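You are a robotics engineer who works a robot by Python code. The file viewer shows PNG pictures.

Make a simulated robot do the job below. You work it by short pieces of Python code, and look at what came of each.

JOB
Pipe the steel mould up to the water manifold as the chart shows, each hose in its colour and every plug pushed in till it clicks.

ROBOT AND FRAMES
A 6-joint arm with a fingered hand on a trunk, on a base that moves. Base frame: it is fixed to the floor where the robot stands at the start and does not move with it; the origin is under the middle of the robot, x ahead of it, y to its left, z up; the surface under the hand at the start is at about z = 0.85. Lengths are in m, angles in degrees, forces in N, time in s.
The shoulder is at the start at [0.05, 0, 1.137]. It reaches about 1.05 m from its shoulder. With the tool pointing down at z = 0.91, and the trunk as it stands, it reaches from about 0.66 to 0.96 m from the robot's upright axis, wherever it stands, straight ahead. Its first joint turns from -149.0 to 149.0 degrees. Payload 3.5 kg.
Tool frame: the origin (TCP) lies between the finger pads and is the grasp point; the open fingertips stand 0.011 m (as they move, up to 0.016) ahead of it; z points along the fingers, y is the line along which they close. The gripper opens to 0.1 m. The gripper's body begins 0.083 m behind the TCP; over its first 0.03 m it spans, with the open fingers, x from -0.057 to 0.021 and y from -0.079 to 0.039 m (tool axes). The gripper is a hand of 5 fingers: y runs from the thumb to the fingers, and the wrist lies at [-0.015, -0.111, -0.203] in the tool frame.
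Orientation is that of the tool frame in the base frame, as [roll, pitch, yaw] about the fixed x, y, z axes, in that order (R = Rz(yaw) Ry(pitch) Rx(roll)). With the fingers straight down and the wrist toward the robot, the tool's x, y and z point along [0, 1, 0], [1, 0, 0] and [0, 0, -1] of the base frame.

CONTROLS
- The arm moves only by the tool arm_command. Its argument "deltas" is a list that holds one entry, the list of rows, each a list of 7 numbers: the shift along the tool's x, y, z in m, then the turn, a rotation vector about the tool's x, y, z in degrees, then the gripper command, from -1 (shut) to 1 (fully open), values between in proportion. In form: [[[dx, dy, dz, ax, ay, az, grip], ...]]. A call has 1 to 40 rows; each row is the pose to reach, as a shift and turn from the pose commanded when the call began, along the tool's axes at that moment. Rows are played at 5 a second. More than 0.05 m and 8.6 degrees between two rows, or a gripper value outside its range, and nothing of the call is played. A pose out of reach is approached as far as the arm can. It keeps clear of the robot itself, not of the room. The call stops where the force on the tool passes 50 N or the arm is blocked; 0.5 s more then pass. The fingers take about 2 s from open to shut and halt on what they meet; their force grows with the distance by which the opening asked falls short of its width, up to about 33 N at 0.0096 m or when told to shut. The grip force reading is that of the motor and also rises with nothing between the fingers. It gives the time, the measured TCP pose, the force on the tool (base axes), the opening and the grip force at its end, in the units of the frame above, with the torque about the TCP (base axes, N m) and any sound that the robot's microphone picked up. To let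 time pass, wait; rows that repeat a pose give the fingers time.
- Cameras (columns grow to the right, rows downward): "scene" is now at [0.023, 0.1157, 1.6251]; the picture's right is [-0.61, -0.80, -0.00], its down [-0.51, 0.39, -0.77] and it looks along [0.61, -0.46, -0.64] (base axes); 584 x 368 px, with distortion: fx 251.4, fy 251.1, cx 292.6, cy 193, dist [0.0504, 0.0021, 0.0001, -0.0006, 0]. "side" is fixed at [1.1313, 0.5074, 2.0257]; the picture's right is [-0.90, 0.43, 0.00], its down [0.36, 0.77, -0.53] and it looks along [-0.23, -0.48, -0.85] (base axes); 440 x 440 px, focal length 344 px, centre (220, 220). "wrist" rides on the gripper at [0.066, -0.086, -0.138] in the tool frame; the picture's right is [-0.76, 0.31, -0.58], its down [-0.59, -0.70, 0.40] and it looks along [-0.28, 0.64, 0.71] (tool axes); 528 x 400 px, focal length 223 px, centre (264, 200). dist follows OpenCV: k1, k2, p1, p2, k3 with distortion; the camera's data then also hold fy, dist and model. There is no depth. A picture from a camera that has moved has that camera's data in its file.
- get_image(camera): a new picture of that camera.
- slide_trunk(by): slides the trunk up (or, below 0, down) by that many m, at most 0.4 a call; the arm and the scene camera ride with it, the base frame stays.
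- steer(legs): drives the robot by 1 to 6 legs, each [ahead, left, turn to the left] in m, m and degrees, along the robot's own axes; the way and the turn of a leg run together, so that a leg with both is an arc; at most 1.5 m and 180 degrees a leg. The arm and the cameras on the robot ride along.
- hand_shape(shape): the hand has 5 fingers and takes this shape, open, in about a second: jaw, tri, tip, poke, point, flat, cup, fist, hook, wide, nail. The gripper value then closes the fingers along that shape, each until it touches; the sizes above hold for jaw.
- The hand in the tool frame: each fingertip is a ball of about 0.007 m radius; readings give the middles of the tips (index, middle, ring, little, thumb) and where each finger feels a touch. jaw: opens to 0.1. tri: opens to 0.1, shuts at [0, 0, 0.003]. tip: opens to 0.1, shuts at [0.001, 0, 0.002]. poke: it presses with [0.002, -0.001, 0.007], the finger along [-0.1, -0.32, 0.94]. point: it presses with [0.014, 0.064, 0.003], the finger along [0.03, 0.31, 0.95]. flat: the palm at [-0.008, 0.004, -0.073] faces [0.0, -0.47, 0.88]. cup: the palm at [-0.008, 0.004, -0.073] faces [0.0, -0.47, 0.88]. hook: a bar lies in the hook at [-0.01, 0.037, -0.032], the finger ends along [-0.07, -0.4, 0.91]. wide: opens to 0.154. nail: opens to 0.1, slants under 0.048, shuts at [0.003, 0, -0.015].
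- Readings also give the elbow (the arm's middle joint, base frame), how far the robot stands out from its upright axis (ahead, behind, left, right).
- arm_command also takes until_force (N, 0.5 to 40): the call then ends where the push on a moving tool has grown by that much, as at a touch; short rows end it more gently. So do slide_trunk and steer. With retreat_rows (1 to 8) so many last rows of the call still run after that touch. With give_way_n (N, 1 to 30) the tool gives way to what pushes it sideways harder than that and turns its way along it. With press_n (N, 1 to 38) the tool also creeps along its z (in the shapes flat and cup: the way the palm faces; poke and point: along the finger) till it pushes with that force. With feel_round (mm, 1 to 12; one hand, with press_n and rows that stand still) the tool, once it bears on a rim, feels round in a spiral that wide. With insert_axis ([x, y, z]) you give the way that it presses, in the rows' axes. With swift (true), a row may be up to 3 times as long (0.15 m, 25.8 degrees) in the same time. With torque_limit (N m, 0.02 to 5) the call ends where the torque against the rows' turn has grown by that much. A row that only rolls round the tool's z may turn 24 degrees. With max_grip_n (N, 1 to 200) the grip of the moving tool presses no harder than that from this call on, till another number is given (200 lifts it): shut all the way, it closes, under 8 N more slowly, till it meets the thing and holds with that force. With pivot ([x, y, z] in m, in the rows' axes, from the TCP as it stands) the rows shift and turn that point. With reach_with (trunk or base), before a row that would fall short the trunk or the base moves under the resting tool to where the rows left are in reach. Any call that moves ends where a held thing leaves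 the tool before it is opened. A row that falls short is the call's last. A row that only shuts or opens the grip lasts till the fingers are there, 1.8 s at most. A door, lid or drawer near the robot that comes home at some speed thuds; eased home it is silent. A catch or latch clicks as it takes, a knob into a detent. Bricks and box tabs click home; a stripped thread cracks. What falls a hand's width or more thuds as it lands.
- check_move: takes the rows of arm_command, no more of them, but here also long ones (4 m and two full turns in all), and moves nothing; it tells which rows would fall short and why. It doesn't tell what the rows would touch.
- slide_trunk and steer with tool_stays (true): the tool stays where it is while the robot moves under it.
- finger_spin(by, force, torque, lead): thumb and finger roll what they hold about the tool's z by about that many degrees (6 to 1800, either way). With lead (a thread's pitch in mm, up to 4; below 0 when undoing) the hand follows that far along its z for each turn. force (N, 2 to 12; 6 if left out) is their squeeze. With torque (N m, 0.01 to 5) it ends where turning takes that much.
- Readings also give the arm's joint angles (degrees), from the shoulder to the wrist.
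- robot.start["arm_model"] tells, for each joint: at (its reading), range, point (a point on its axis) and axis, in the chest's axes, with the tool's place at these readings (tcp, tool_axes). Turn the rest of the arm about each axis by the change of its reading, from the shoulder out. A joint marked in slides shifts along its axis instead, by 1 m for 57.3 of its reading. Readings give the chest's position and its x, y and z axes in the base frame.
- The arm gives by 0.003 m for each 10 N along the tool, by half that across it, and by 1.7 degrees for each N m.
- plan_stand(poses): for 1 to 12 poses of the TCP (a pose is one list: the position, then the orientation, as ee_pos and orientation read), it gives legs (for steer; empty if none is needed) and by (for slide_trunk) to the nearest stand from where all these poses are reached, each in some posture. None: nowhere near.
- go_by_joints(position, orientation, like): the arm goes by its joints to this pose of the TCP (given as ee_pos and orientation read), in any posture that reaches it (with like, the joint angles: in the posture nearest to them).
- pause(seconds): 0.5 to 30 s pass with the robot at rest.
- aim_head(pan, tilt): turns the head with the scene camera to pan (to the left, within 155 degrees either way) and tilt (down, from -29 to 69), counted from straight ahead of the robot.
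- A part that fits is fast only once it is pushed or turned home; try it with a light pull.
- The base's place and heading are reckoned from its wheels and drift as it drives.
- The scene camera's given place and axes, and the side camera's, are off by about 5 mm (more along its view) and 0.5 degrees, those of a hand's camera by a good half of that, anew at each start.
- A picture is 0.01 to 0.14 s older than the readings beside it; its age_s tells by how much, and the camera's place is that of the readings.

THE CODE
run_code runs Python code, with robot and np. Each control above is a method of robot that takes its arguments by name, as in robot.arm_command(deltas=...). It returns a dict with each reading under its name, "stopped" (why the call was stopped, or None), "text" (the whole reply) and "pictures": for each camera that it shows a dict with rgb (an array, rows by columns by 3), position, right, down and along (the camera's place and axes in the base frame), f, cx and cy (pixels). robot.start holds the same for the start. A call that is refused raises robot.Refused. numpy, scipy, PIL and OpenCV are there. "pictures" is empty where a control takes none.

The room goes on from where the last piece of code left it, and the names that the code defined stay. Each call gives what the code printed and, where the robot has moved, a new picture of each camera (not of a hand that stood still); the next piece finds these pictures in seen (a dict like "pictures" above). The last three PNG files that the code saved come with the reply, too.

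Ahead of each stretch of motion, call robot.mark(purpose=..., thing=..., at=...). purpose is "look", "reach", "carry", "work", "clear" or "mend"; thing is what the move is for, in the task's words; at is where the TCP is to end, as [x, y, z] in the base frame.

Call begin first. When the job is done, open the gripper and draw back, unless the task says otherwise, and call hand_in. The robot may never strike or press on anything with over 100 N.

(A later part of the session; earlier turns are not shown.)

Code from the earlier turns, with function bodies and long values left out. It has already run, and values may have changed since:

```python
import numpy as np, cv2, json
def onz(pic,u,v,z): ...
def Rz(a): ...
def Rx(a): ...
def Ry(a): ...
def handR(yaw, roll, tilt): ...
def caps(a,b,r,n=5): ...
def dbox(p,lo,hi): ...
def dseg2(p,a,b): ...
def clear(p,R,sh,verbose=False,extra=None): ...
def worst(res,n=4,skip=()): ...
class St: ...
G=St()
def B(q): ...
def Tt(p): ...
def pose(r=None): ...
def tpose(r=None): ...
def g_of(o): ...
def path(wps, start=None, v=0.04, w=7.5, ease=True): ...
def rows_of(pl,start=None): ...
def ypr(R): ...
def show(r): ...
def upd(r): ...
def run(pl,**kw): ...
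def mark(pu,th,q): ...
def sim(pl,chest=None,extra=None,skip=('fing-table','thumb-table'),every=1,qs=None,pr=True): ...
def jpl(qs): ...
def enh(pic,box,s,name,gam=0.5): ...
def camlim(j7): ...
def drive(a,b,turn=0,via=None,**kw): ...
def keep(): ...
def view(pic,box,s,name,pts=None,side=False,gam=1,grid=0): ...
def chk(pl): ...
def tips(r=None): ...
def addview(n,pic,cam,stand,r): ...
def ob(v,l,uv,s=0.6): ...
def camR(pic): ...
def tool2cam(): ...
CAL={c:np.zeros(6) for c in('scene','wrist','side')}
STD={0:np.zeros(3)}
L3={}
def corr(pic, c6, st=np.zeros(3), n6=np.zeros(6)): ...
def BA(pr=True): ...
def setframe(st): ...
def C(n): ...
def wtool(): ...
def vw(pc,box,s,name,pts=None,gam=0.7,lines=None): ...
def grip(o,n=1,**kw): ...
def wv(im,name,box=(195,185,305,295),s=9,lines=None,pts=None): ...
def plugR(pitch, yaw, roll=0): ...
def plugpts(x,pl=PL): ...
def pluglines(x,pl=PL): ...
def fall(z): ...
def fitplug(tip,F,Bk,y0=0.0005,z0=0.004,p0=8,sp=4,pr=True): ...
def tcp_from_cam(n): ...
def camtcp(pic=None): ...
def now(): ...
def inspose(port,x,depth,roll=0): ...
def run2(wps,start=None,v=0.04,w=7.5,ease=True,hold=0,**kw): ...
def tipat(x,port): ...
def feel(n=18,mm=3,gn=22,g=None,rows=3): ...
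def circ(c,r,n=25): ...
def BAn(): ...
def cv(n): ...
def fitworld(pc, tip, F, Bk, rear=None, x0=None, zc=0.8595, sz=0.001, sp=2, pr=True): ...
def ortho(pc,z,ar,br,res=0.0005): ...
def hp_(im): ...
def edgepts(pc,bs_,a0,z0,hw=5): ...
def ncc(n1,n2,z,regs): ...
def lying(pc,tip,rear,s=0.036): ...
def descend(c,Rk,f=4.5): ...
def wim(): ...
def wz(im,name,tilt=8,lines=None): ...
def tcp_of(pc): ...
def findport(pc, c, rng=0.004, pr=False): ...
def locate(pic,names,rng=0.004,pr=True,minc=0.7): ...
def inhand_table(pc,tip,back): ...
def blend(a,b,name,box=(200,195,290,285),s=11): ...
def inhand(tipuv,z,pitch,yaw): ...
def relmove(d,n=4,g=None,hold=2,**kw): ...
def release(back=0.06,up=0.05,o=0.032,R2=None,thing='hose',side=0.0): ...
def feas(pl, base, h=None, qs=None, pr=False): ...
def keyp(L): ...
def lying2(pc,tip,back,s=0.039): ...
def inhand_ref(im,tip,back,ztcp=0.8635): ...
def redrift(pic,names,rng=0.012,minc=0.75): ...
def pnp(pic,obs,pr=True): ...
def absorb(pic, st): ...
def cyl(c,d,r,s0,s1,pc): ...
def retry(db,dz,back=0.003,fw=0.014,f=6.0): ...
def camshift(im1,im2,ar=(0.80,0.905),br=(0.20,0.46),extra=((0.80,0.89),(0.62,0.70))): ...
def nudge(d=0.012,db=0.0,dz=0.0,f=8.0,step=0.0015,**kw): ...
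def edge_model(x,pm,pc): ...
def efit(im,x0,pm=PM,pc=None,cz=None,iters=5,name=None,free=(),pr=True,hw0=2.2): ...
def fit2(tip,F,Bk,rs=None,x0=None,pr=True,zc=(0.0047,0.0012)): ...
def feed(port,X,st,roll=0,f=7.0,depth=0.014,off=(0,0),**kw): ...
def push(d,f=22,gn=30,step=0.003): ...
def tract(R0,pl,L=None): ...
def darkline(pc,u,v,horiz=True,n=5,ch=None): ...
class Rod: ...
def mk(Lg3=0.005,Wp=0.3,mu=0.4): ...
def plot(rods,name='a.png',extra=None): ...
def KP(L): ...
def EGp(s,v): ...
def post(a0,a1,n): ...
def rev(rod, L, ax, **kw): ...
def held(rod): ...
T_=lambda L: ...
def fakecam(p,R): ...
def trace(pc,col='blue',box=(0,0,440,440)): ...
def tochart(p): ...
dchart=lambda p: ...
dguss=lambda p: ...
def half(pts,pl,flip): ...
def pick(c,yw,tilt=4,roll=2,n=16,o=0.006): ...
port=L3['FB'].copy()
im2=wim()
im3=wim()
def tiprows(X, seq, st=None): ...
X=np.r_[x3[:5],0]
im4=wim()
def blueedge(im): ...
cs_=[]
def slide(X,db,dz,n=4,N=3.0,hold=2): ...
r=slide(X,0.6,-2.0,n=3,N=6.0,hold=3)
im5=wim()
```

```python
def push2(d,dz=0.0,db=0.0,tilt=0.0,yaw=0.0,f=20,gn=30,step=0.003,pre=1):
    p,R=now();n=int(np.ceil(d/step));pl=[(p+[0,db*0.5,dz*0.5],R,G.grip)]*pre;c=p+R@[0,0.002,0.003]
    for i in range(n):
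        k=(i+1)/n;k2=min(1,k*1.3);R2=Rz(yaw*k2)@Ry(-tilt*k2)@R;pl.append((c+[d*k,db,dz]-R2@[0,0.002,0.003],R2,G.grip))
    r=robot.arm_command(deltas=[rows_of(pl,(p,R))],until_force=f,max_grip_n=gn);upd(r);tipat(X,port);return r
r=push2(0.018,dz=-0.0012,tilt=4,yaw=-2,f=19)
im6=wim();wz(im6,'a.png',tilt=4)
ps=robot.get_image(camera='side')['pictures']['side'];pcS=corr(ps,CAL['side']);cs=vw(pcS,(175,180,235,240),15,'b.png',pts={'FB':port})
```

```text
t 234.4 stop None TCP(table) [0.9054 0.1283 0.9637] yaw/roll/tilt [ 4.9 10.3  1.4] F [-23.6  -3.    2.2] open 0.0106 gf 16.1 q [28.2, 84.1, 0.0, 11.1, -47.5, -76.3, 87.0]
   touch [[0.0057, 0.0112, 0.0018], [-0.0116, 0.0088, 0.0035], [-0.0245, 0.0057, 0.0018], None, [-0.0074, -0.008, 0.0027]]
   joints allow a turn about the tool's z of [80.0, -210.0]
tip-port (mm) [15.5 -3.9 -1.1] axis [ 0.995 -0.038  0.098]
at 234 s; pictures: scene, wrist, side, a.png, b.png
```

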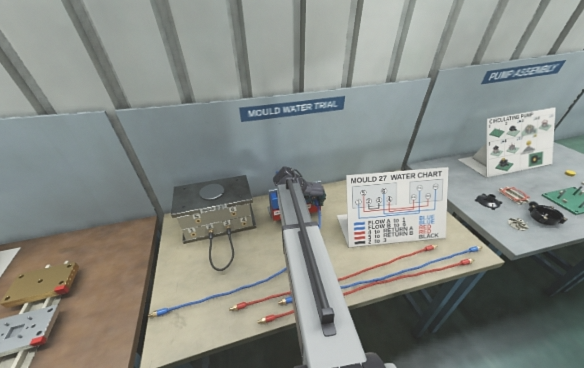

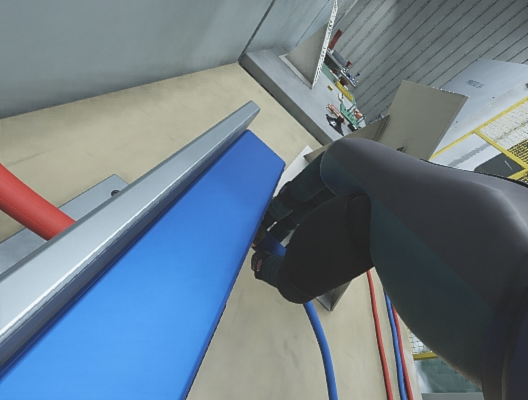

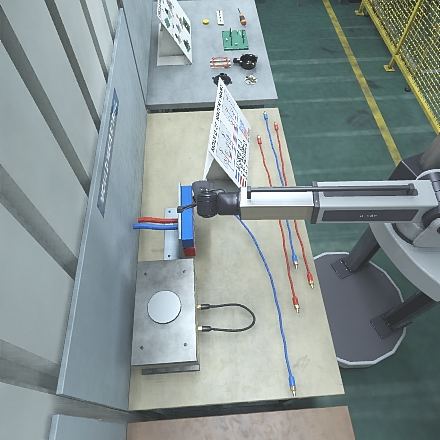

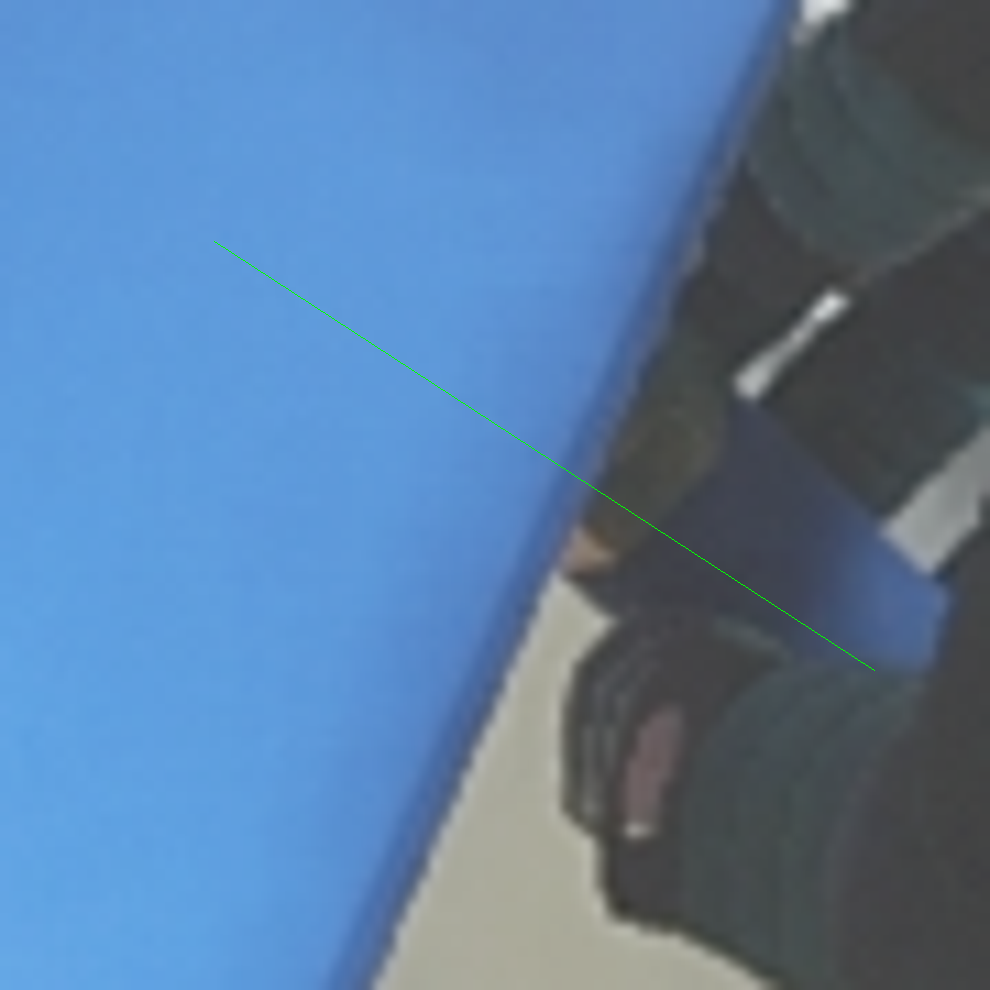

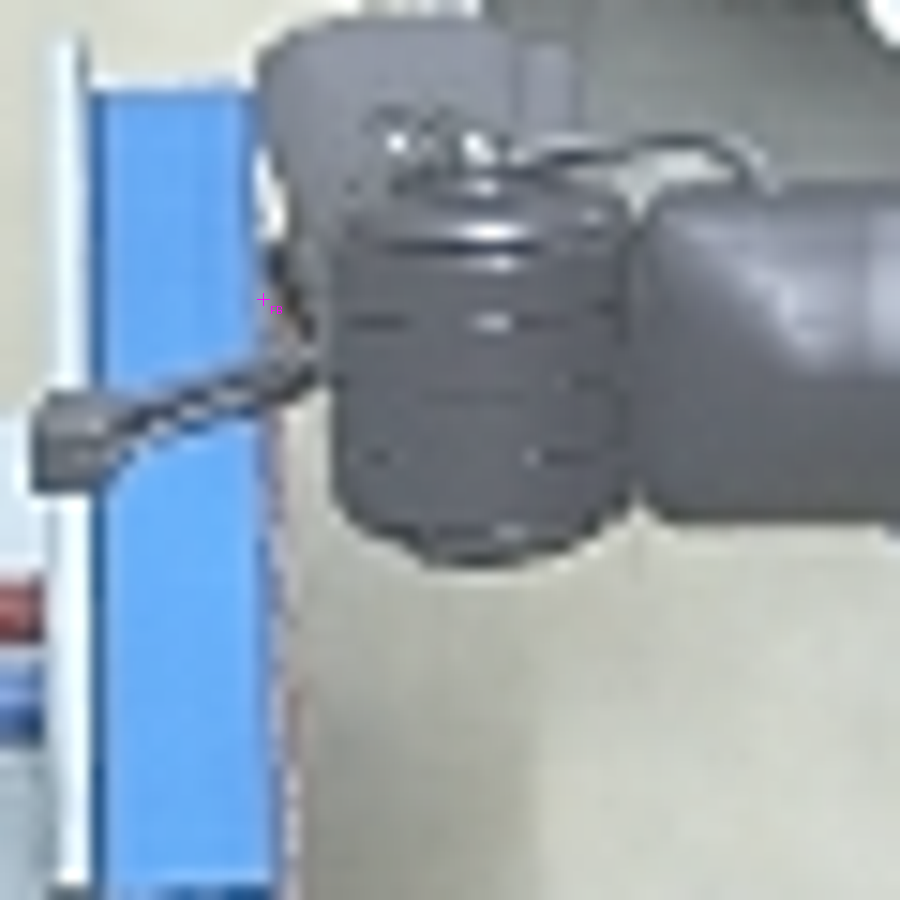

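```python
def ringlines(port,depth):
    an=np.radians(np.arange(0,361,20));ring=lambda s,r:[port+[depth-s,r*np.cos(a),r*np.sin(a)] for a in an]
    return [ring(0.026,0.0095),ring(0.049,0.009),ring(0.057,0.005)]
pc6=corr(im6,CAL['wrist'],STD[G.stand]);P=np.array([onz(pc6,u,v,1.005) for u,v in blueedge(im6)]);print(np.polyval(np.polyfit(P[:,1],P[:,0],1),0.16))
vw(pc6,(225,205,300,280),12,'a.png',gam=0.45,lines=ringlines(port,0.007))
vw(pc6,(225,205,300,280),12,'b.png',gam=0.45)
print(G.r['fingertips'],G.r['torque'])
```

```text
0.9277924165570428
[[0.0056, 0.0149, 0.0046], [-0.0113, 0.0135, 0.004], [-0.028, 0.0084, 0.0007], [-0.0431, 0.0103, -0.0109], [-0.0056, -0.0125, 0.0023]] [0.05, 0.05, -0.14]
at 234 s; pictures: a.png, b.png
```

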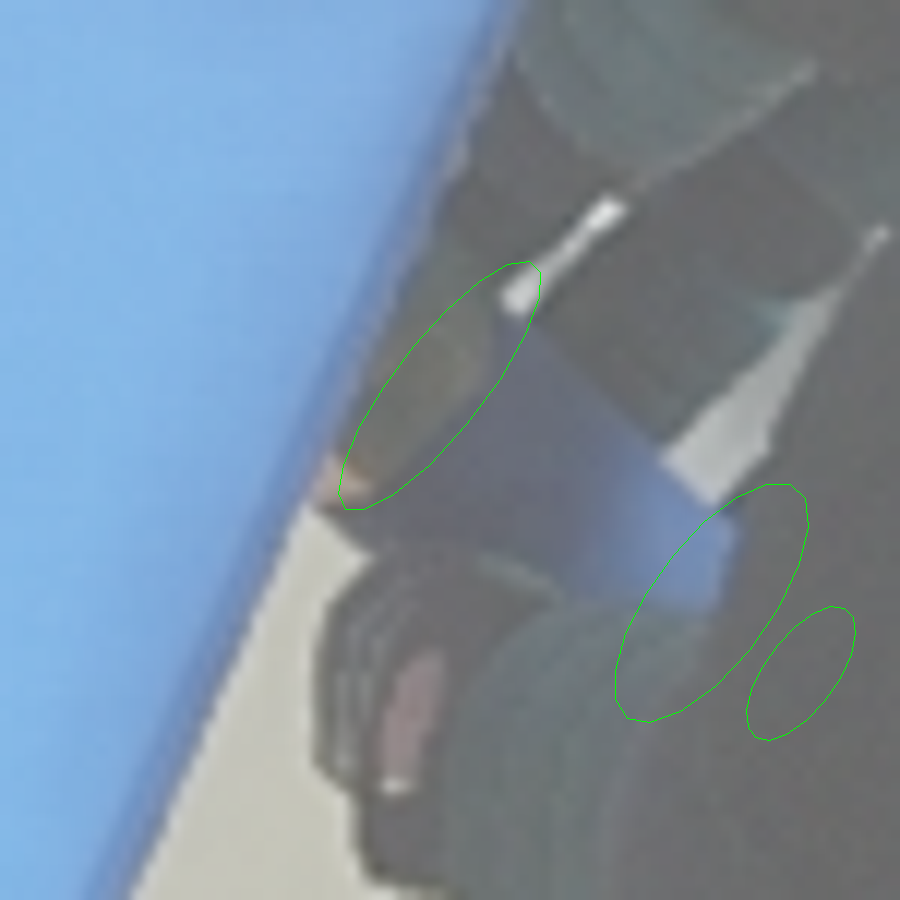

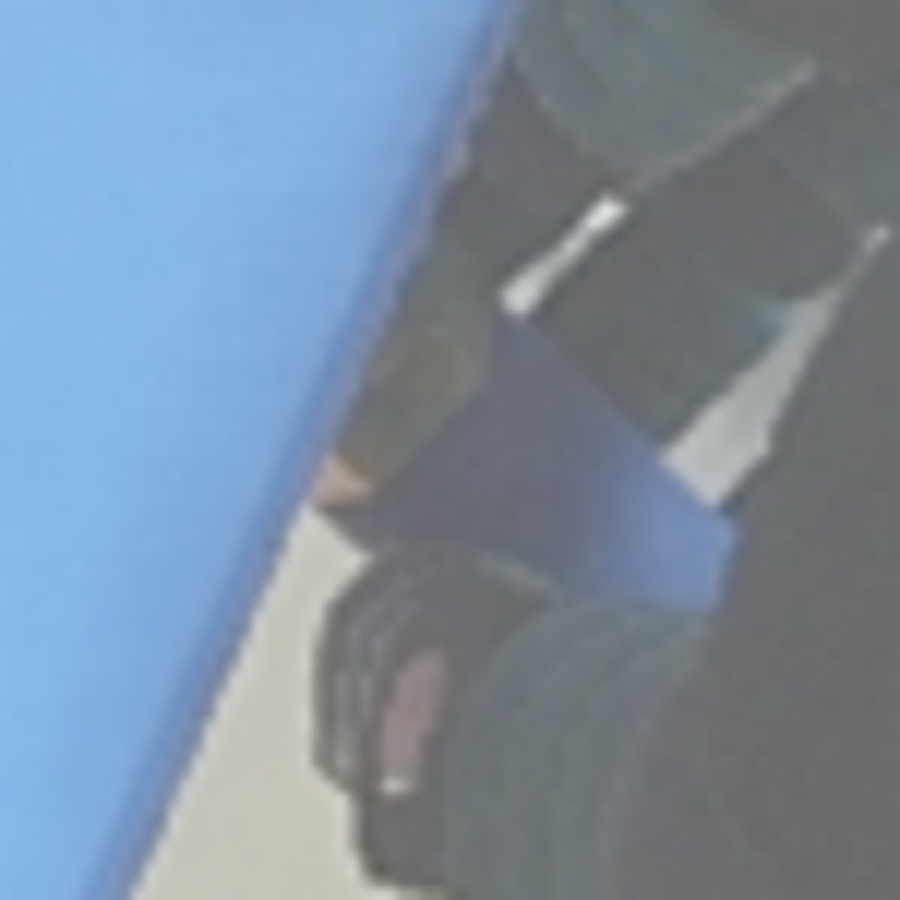

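```python
for r,RT_,t_ in G.log:
    if 78<r['clock']<89 or 117<r['clock']<129 or r['clock']>226:
        p=(np.array(r['ee_pos'])-t_)@RT_;f=np.array(r['fingertips'])*1000
        print(r['clock'],p.round(4),(np.array(r['force'])@RT_).round(1),'gf',r['gripper_force'],'op',r['opening'],'T',f[4],r.get('heard'),str(r['stopped'])[:20])
```

```text
78.1 [0.8171 0.4873 0.8636] [ 0.5 -0.7  0.9] gf 14.5 op 0.0141 T [  1.1 -14.3   1.8] None None
79.8 [0.8532 0.5179 0.8989] [ 0.  -0.6 -0.1] gf 13.8 op 0.012 T [  0.8 -13.8   1.5] None None
82.9 [0.8927 0.5178 0.9003] [ 1.7  0.  -0.6] gf 14.1 op 0.0119 T [  0.8 -13.4   2.9] None stopped in row 13: t
84.8 [0.9008 0.516  0.9   ] [-12.5  -2.4   1.6] gf 16.5 op 0.0065 T [ -3.9 -13.4   2.4] None None
86.1 [0.9083 0.5159 0.9005] [-23.4  -4.1   3. ] gf 13.8 op 0.0057 T [ -5.8 -13.9   2.7] snap None
87.1 [0.9021 0.5166 0.9   ] [ 8.4 -1.2  2.6] gf 13.4 op 0.0058 T [ -0.8 -15.3   3.5] None None
117.8 [0.8691 0.5909 0.899 ] [-0.   0.9  0.5] gf 15.0 op 0.0126 T [  3.9 -10.7   2.2] None None
119.3 [0.8744 0.5901 0.899 ] [-0.4  1.  -0.2] gf 27.3 op 0.0097 T [  2.6 -10.5   2. ] None None
121.9 [0.8931 0.5903 0.9015] [-2.   0.2  1.2] gf 26.3 op 0.0095 T [  2.6 -10.5   2. ] None stopped in row 10: t
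123.6 [0.905  0.5884 0.905 ] [-15.3  -2.9   7.7] gf 5.2 op 0.0058 T [ -3.3 -11.8   3.6] snap None
124.7 [0.9009 0.5906 0.9036] [ 6.2 -2.6  5.7] gf 4.9 op 0.0072 T [ -0.2 -11.7   2.6] None None
128.8 [0.8432 0.6208 0.9615] [ 0.5 -0.7 -0.2] gf 0.1 op 0.0339 T [ -0.2 -24.3   2.5] None None
227.1 [0.8889 0.13   0.9695] [-0.7 -0.3  0.5] gf 16.3 op 0.0133 T [  0.6 -12.    1.6] None stopped in row 7: th
229.7 [0.8919 0.1273 0.9645] [-0.9  0.1 -0.6] gf 16.3 op 0.013 T [  1.  -12.1   2.7] None stopped in row 9: th
231.1 [0.8912 0.1292 0.9668] [-2.6 -0.5 -1.6] gf 16.4 op 0.013 T [  1.  -12.1   2.7] None None
232.5 [0.8933 0.1291 0.9658] [-5.2 -0.5 -0.6] gf 16.0 op 0.013 T [  1.  -12.1   2.7] None None
234.4 [0.9054 0.1283 0.9637] [-23.6  -3.    2.2] gf 16.1 op 0.0106 T [ -5.6 -12.5   2.3] None None
at 234 s; pictures: none, as the robot has not moved
```

```python
G.grip=g_of(0.001)
r=push2(0.009,dz=0.0,db=-0.0005,tilt=4.5,yaw=-2,f=12,step=0.002,pre=2);print(r.get('heard'),r['fingertips'],r['torque'])
im7=wim();pc7=corr(im7,CAL['wrist'],STD[G.stand]);P=np.array([onz(pc7,u,v,1.005) for u,v in blueedge(im7)]);print(np.polyval(np.polyfit(P[:,1],P[:,0],1),0.16))
vw(pc7,(225,205,300,280),12,'a.png',gam=0.45,lines=ringlines(port,0.014))
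```

```text
t 236.3 stop stopped in row 7: the force on the tool changed by as much as was asked; the commanded pose now lies on the row's line, as far along as the tool got TCP(table) [0.9049 0.1274 0.964 ] yaw/roll/tilt [ 2.1 10.8  3.8] F [-10.2  -2.    2.2] open 0.0069 gf 30.2 q [28.2, 84.0, 0.0, 10.9, -48.0, -76.2, 90.4]
   touch [[0.0064, 0.0101, 0.0012], [-0.0087, 0.0094, 0.0039], [-0.0259, 0.0066, 0.0025], None, [-0.0076, -0.008, 0.0016]]
   joints allow a turn about the tool's z of [80.0, -230.0]
   stopped in row 7 the force on the tool changed by as much as was asked; the commanded pose now lies on the row's line, as far along as the tool got
tip-port (mm) [15.6 -5.2  1.3] axis [ 0.988 -0.073  0.139]
None [[0.006, 0.0146, 0.0043], [-0.009, 0.0143, 0.005], [-0.0282, 0.0093, 0.0008], [-0.0422, 0.0078, -0.0126], [-0.0068, -0.0124, 0.0021]] [0.08, 0.11, -0.08]
0.9270157957589793
at 236 s; pictures: scene, wrist, side, a.png
```

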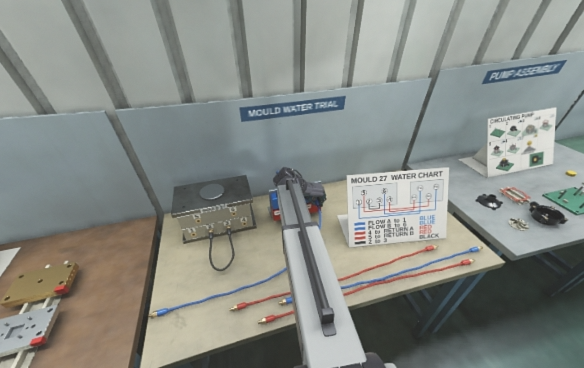

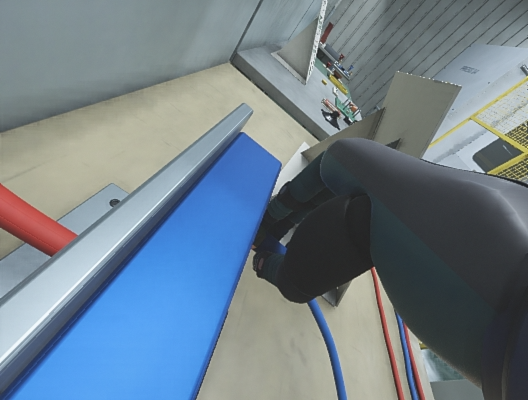

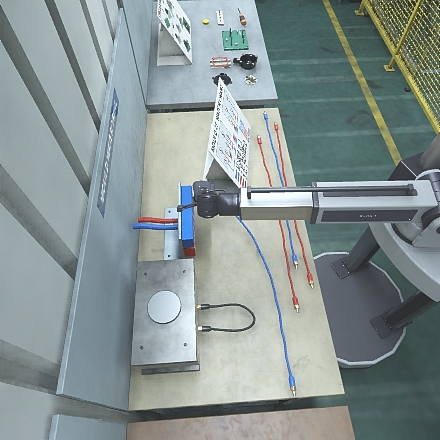

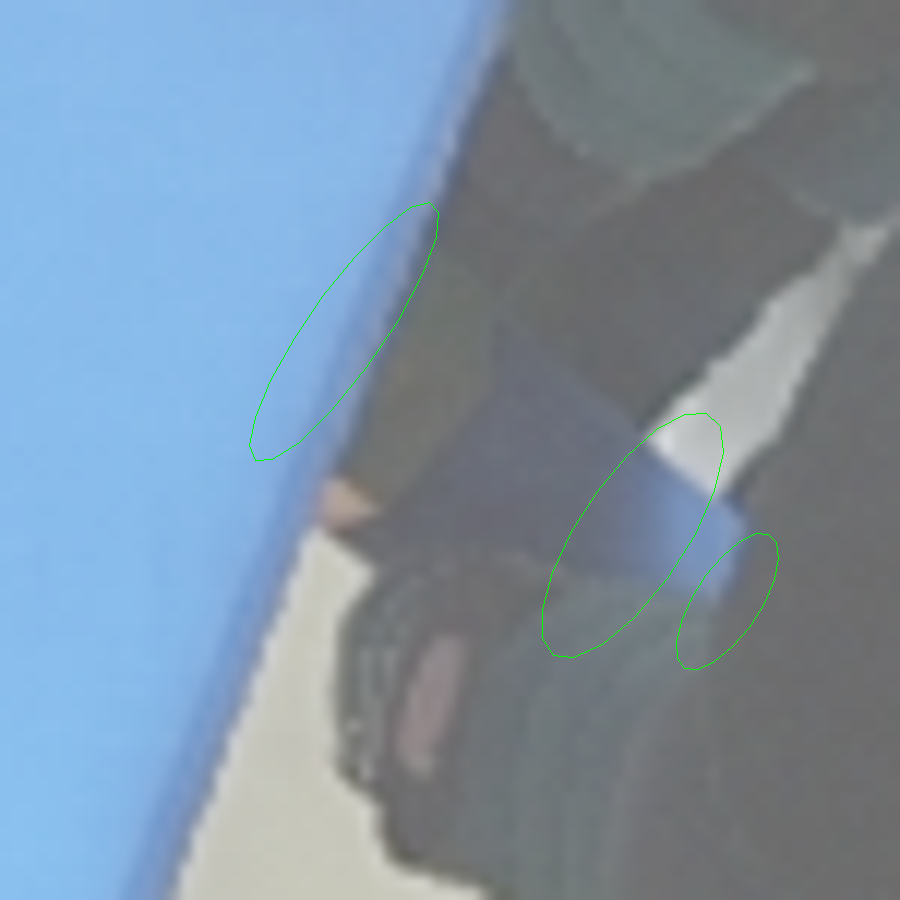

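```python
p,R=now();R2=Ry(1.5)@R;c=p+R@[0,0.002,0.003]
pl=[(c+np.array([-0.0055,-0.001,0.001])*(i+1)/3-R2@[0,0.002,0.003],R2,G.grip) for i in range(3)];pl+=[pl[-1]]*3
r=robot.arm_command(deltas=[rows_of(pl,(p,R))]);upd(r);print(np.array(r['mean force'])@G.RT,np.array(r['torque'])@G.RT,r['fingertips'])
im8=wim();pc8=corr(im8,CAL['wrist'],STD[G.stand]);P=np.array([onz(pc8,u,v,1.005) for u,v in blueedge(im8)]);print(np.polyval(np.polyfit(P[:,1],P[:,0],1),0.16))
vw(pc8,(225,205,300,280),12,'a.png',gam=0.45,lines=ringlines(port,0.007))
```

```text
t 237.6 stop None TCP(table) [0.9037 0.1264 0.9647] yaw/roll/tilt [ 3.3 10.9  2.6] F [3.4 1.  3.8] open 0.007 gf 29.4 q [28.2, 84.1, 0.0, 10.9, -48.0, -76.4, 89.1]
   mean force [3.44, 0.12, 2.54]
   touch [[0.004, 0.0102, 0.0017], [-0.0083, 0.0086, 0.0045], [-0.0255, 0.0054, 0.0025], None, [-0.0062, -0.0089, 0.003]]
   joints allow a turn about the tool's z of [80.0, -220.0]
[3.1625 1.3588 2.54  ] [0.0828 0.1181 0.    ] [[0.0038, 0.0142, 0.0031], [-0.0092, 0.0129, 0.0043], [-0.0281, 0.009, 0.0006], [-0.0432, 0.0066, -0.0115], [-0.0059, -0.0127, 0.0018]]
0.9282569345253898
at 238 s; pictures: scene, wrist, side, a.png
```

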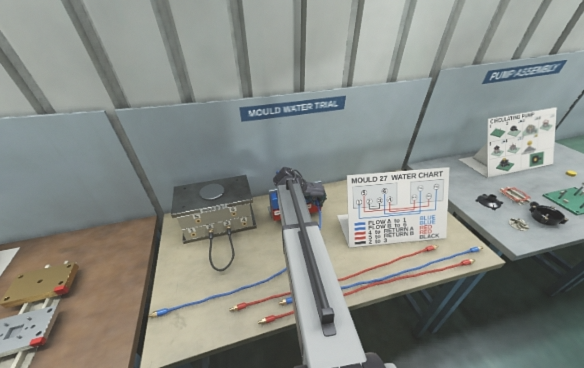

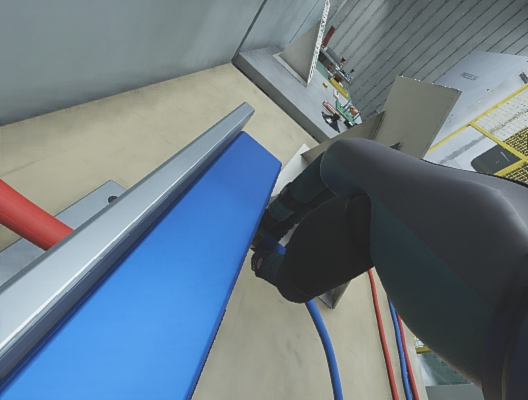

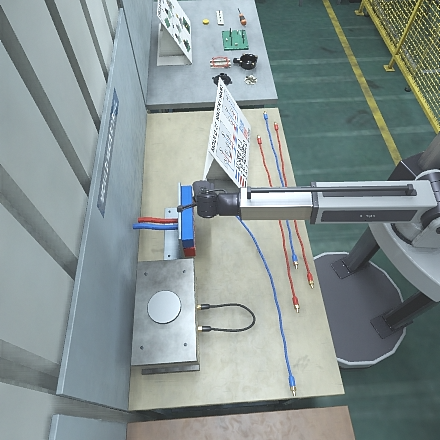

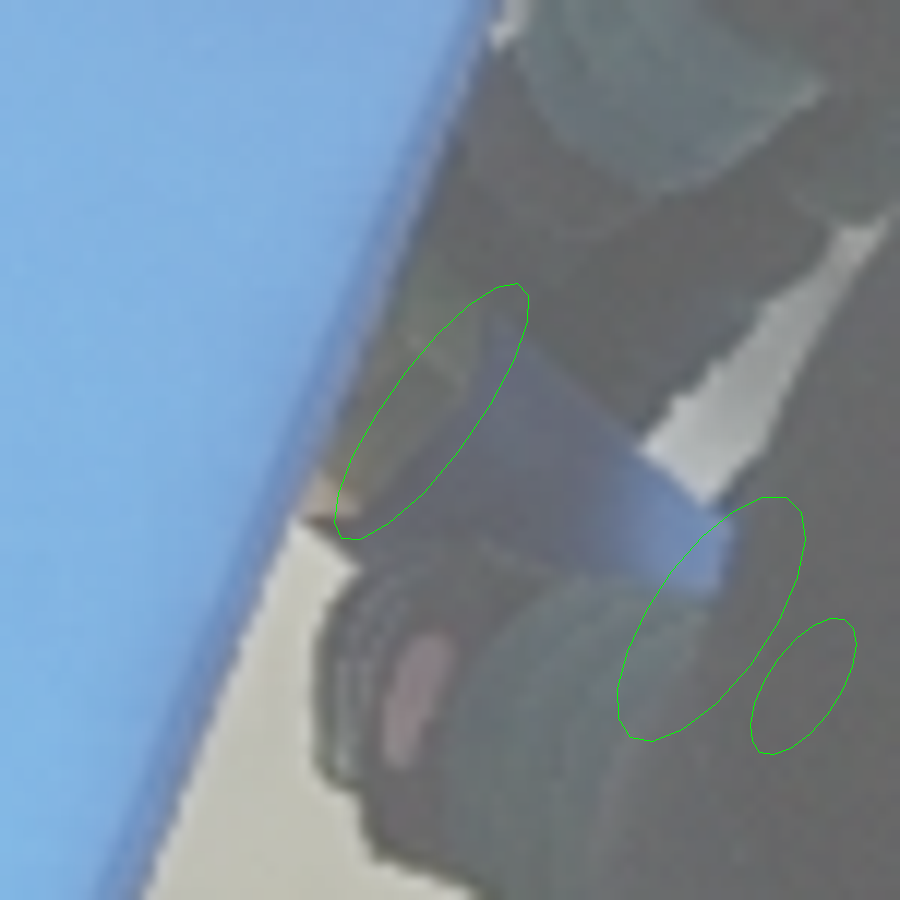

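```python
st=now();p,R=st;go=g_of(0.026);Rn=handR(-1.5,10,11)
gpt=port+[0.0075-0.040+0.0015,0.001,-0.0023];pn_=gpt-Rn@[0,0,0.0018];print(p,pn_)
mark('mend','blue hose 1, right plug wedged in FLOW B',pn_)
pl=[(p+[0.001,0,0.001],R,go)]*4+[(a,b,go) for a,b,_ in path([(pn_,Rn)],start=st,v=0.006,w=4,ease=False)]
r=robot.arm_command(deltas=[rows_of(pl,st)]);G.grip=go;upd(r)
im9=wim();pc9=corr(im9,CAL['wrist'],STD[G.stand]);print(tcp_of(pc9)[0])
vw(pc9,(200,195,290,285),11,'a.png',gam=0.6,lines=ringlines(port,0.0085));wz(im9,'b.png',tilt=7)
```

```text
[0.9044 0.1265 0.9646] [0.894  0.1281 0.9655]
t 239.5 stop None TCP(table) [0.8932 0.1287 0.9647] yaw/roll/tilt [-2.   9.7 11.3] F [-0.2  0.9  0. ] open 0.0266 gf 0.0 q [28.5, 83.6, 0.0, 9.3, -47.8, -72.9, 97.9]
   joints allow a turn about the tool's z of [90.0, -240.0]
[0.8909 0.1276 0.9647]
at 239 s; pictures: scene, wrist, side, a.png, b.png
```

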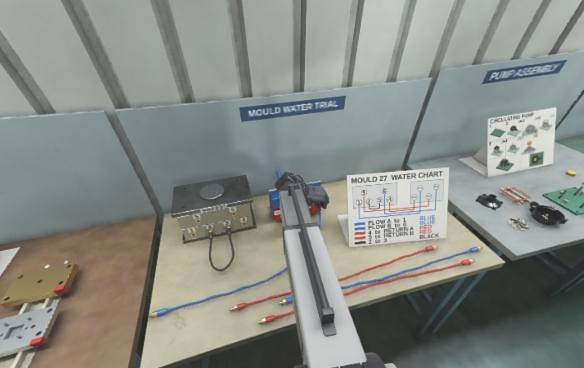

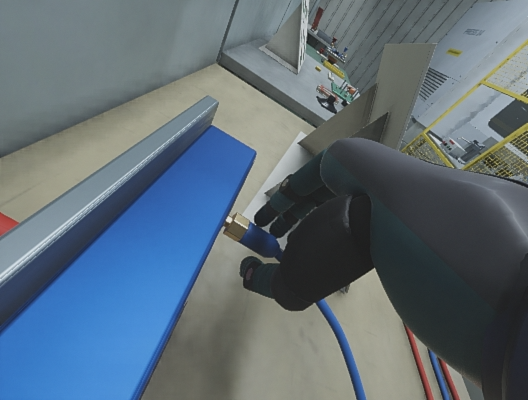

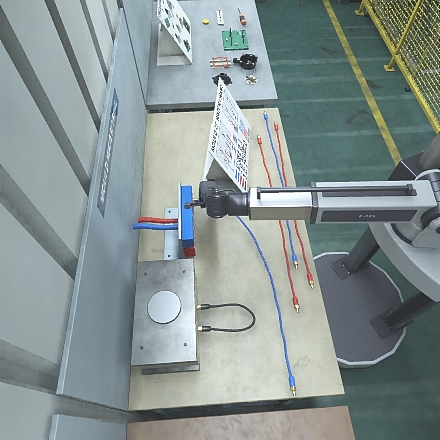

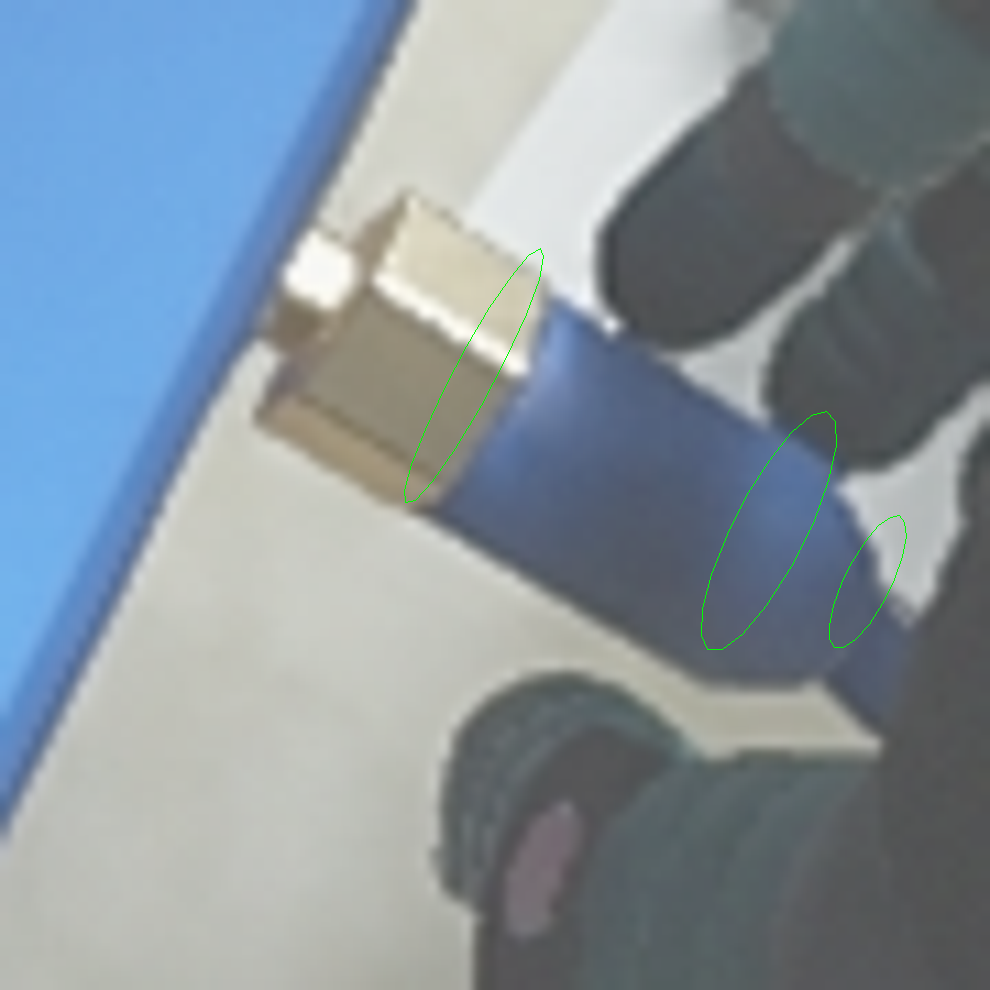

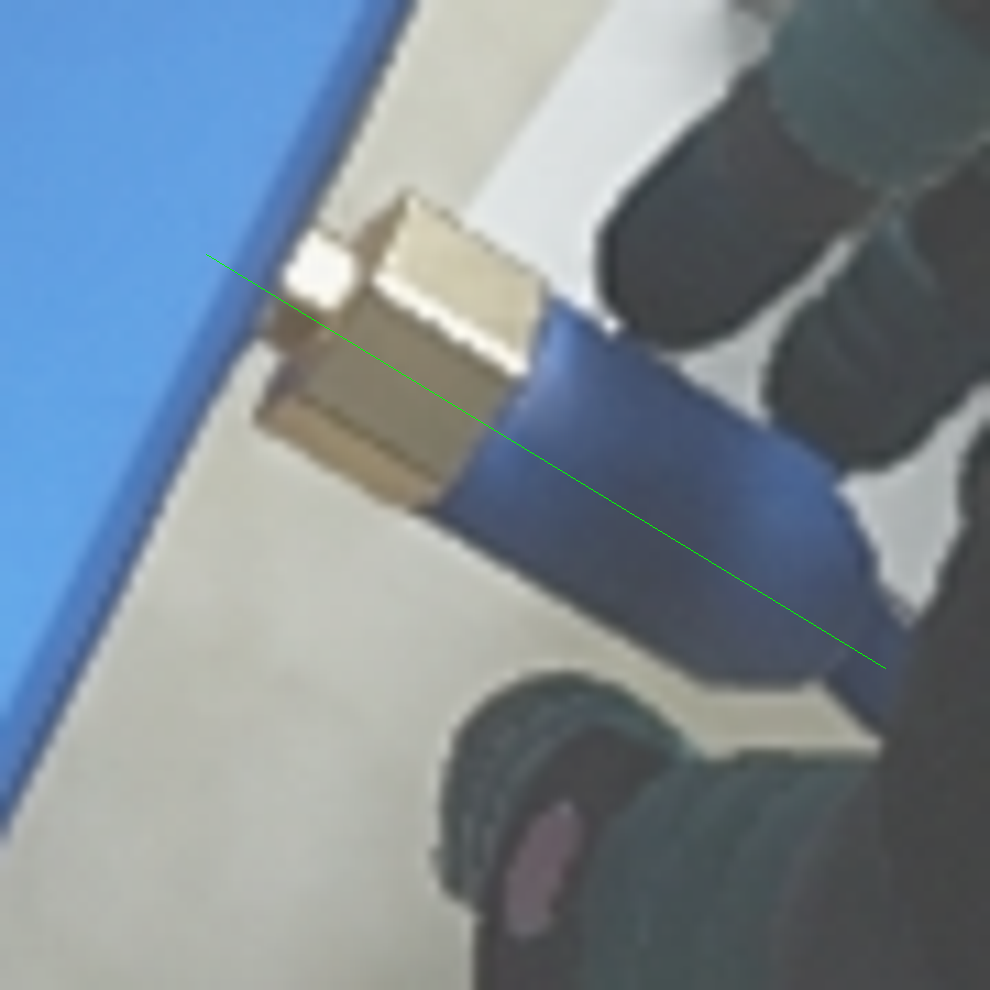

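```python
x9=fit2(None,T_([(408,190),(372,280),(295,390),(255,415)]),T_([(548,285),(525,378),(442,480),(408,510)]),[],zc=(0.002,0.0015))
p9,R9=tcp_of(pc9);ax=(R9@plugR(x9[3],x9[4]))[:,0];print((p9+R9@x9[:3]-port)*1000,np.degrees(ax[1:]))
P=np.array([onz(pc9,u,v,1.005) for u,v in blueedge(im9)]);print(np.polyval(np.polyfit(P[:,1],P[:,0],1),0.16))
vw(pc9,(200,70,300,180),8,'a.png',lines=[[(0.9265,0.2,1.005),(0.9265,0.0916,1.005),(0.965,0.0916,1.005)]])
```

```text
tip [0.0402 0.0025 0.0098] pitch,yaw,roll [ 7.2  0.6 16.1] centre [0.0021 0.0048] cost 14.1 sig [0.0011 1.015  0.8773]
[ 6.7543 -3.3811 -2.6947] [-1.8926  4.0371]
0.9256662331798131
at 239 s; pictures: a.png
```

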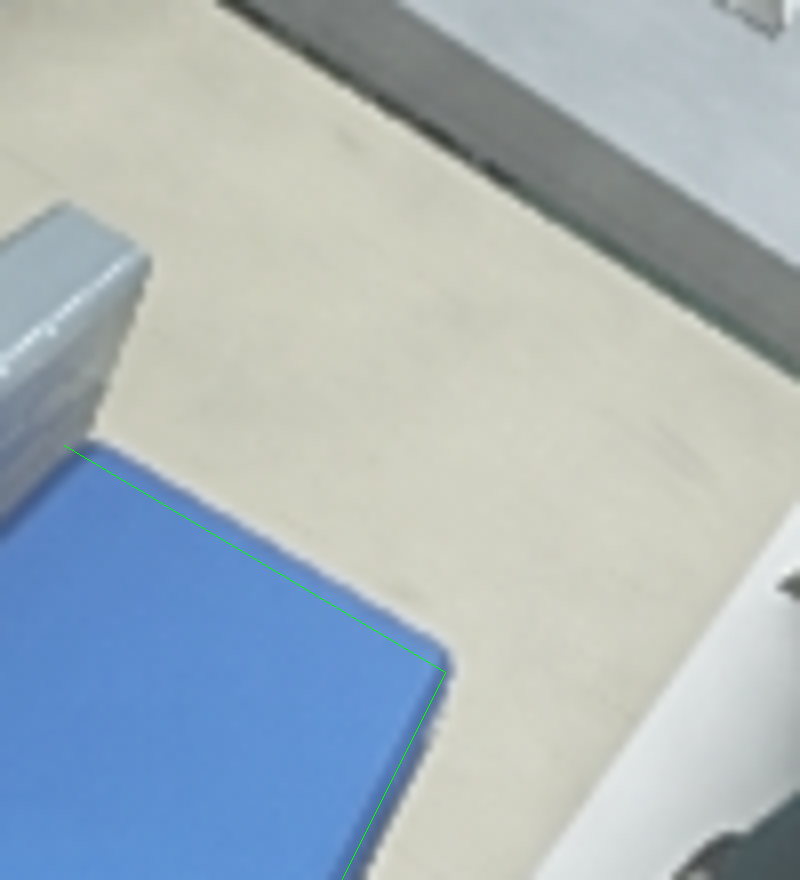

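```python
L3['FB_img']=L3['FB'].copy();port=np.array([0.9256,0.1245,0.9635])
p,R=now();p1=p+R@[0.001,0.0018,0.0018];g=g_of(0.001)
pl=[(p1,R,g_of(0.02))]+[(p1,R,g)]*4
mark('work','blue hose 1, right plug into FLOW B',p1+[0.012,0,0])
r=robot.arm_command(deltas=[rows_of(pl,(p,R))],max_grip_n=30);G.grip=g;upd(r);print(np.array(r['mean force'])@G.RT,np.array(r['torque'])@G.RT)
if r['gripper_force']<15: grip(0.001,n=2,max_grip_n=30)
p,R=now();Xm=np.r_[0.032,0,0.006,0,0,0]
r=robot.arm_command(deltas=[tiprows(Xm,[(0,0,0,2,0.7),(0,0,0,4,1.5),(0,0,0,4,1.5),(0,0,0,4,1.5)],(p,R))]);upd(r);print(np.array(r['mean force'])@G.RT,np.array(r['torque'])@G.RT,r['fingertips'])
im=wim();wz(im,'b.png',tilt=7)
```

```text
t 241.5 stop None TCP(table) [0.8926 0.127  0.9648] yaw/roll/tilt [-2.   9.7 11.2] F [0.7 1.2 1.7] open 0.0046 gf 30.3 q [28.6, 83.5, 0.0, 9.4, -47.8, -72.8, 97.8]
   mean force [-1.71, 0.88, -0.01]
   touch [[0.0049, 0.0085, 0.0026], [-0.0066, 0.0075, 0.0045], None, None, [0.0002, -0.0095, 0.003]]
   joints allow a turn about the tool's z of [90.0, -240.0]
[-1.9127  0.2003 -0.01  ] [0.0523 0.0311 0.09  ]
t 242.4 stop None TCP(table) [0.8944 0.1253 0.966 ] yaw/roll/tilt [ 0.1 10.1  7.2] F [-1.4  3.1 -0.4] open 0.0035 gf 30.4 q [28.6, 84.0, 0.0, 9.9, -47.6, -74.8, 93.5]
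   mean force [0.51, 2.71, 0.1]
   touch [[0.005, 0.0083, 0.0023], [-0.0084, 0.0081, 0.0037], None, None, [-0.0006, -0.01, 0.0033]]
   joints allow a turn about the tool's z of [90.0, -240.0]
[-0.507   2.7106  0.1   ] [ 0.0145 -0.0373  0.07  ] [[0.006, 0.0122, 0.0028], [-0.008, 0.0125, 0.0068], [-0.0288, 0.0072, 0.0011], [-0.0433, 0.0061, -0.0133], [0.0003, -0.0141, 0.0029]]
at 242 s; pictures: scene, wrist, side, b.png
```

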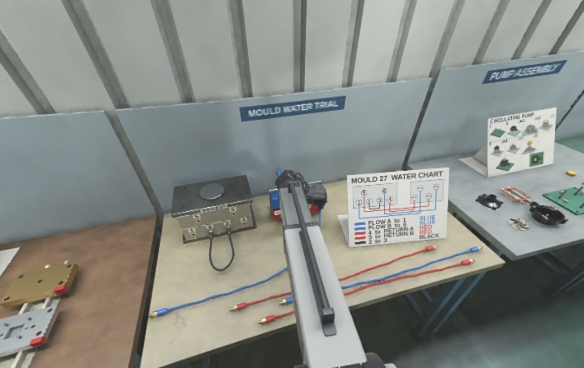

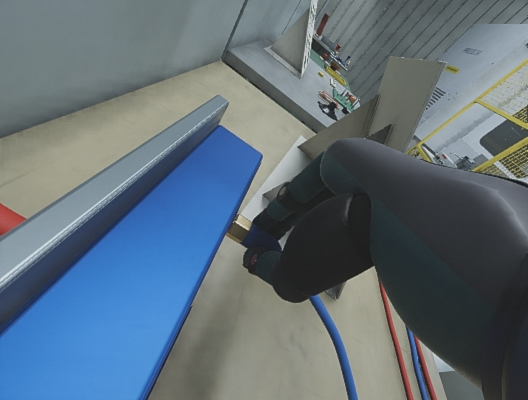

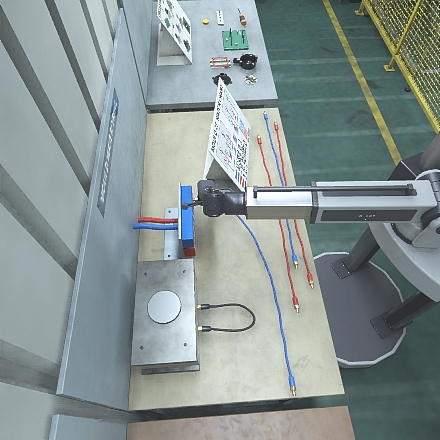

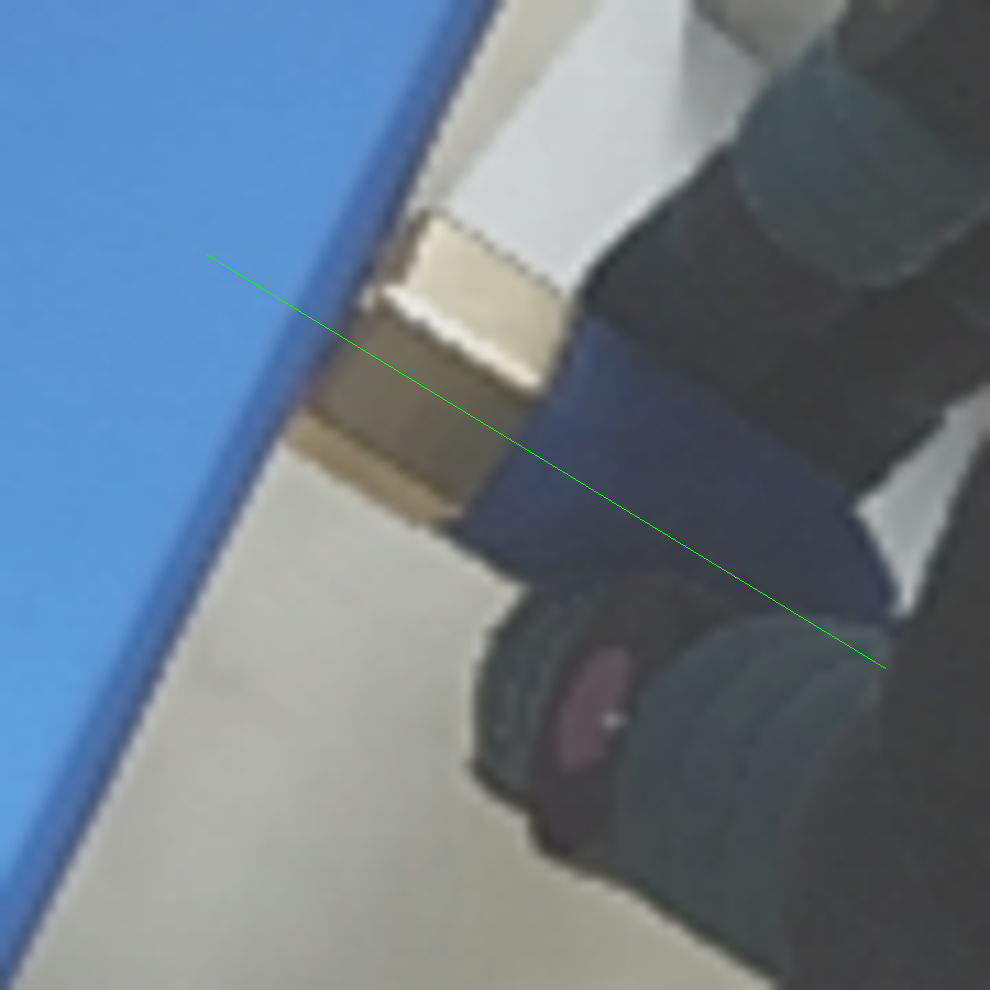

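```python
X=np.r_[0.039,0,0.008,7,0,0]
r=push2(0.018,dz=0.0,db=0.0012,f=28,step=0.0022,pre=1);print(r.get('heard'),r['fingertips'],np.array(r['torque'])@G.RT)
im7=wim();pc7=corr(im7,CAL['wrist'],STD[G.stand])
vw(pc7,(215,200,300,285),11,'a.png',gam=0.5,lines=ringlines(port,0.014))
```

```text
t 244.8 stop None TCP(table) [0.9038 0.1241 0.9681] yaw/roll/tilt [-0.4 10.1  6.5] F [-27.2  -1.6  -0.1] open 0.002 gf 29.8 q [28.4, 84.1, 0.0, 10.8, -47.7, -75.9, 93.5]
   touch [[0.0044, 0.0082, 0.0032], [-0.0053, 0.0081, 0.0037], None, None, [-0.0016, -0.01, 0.0028]]
   joints allow a turn about the tool's z of [90.0, -240.0]
   heard snap
tip-port (mm) [16.3  0.6  0.7] axis [ 1.    -0.007 -0.008]
snap [[0.0065, 0.0109, 0.003], [-0.0052, 0.0115, 0.0058], [-0.0282, 0.0062, 0.0009], [-0.0422, 0.0041, -0.0137], [-0.0022, -0.0149, 0.0031]] [ 0.0393  0.0368 -0.05  ]
at 245 s; pictures: scene, wrist, side, a.png
```

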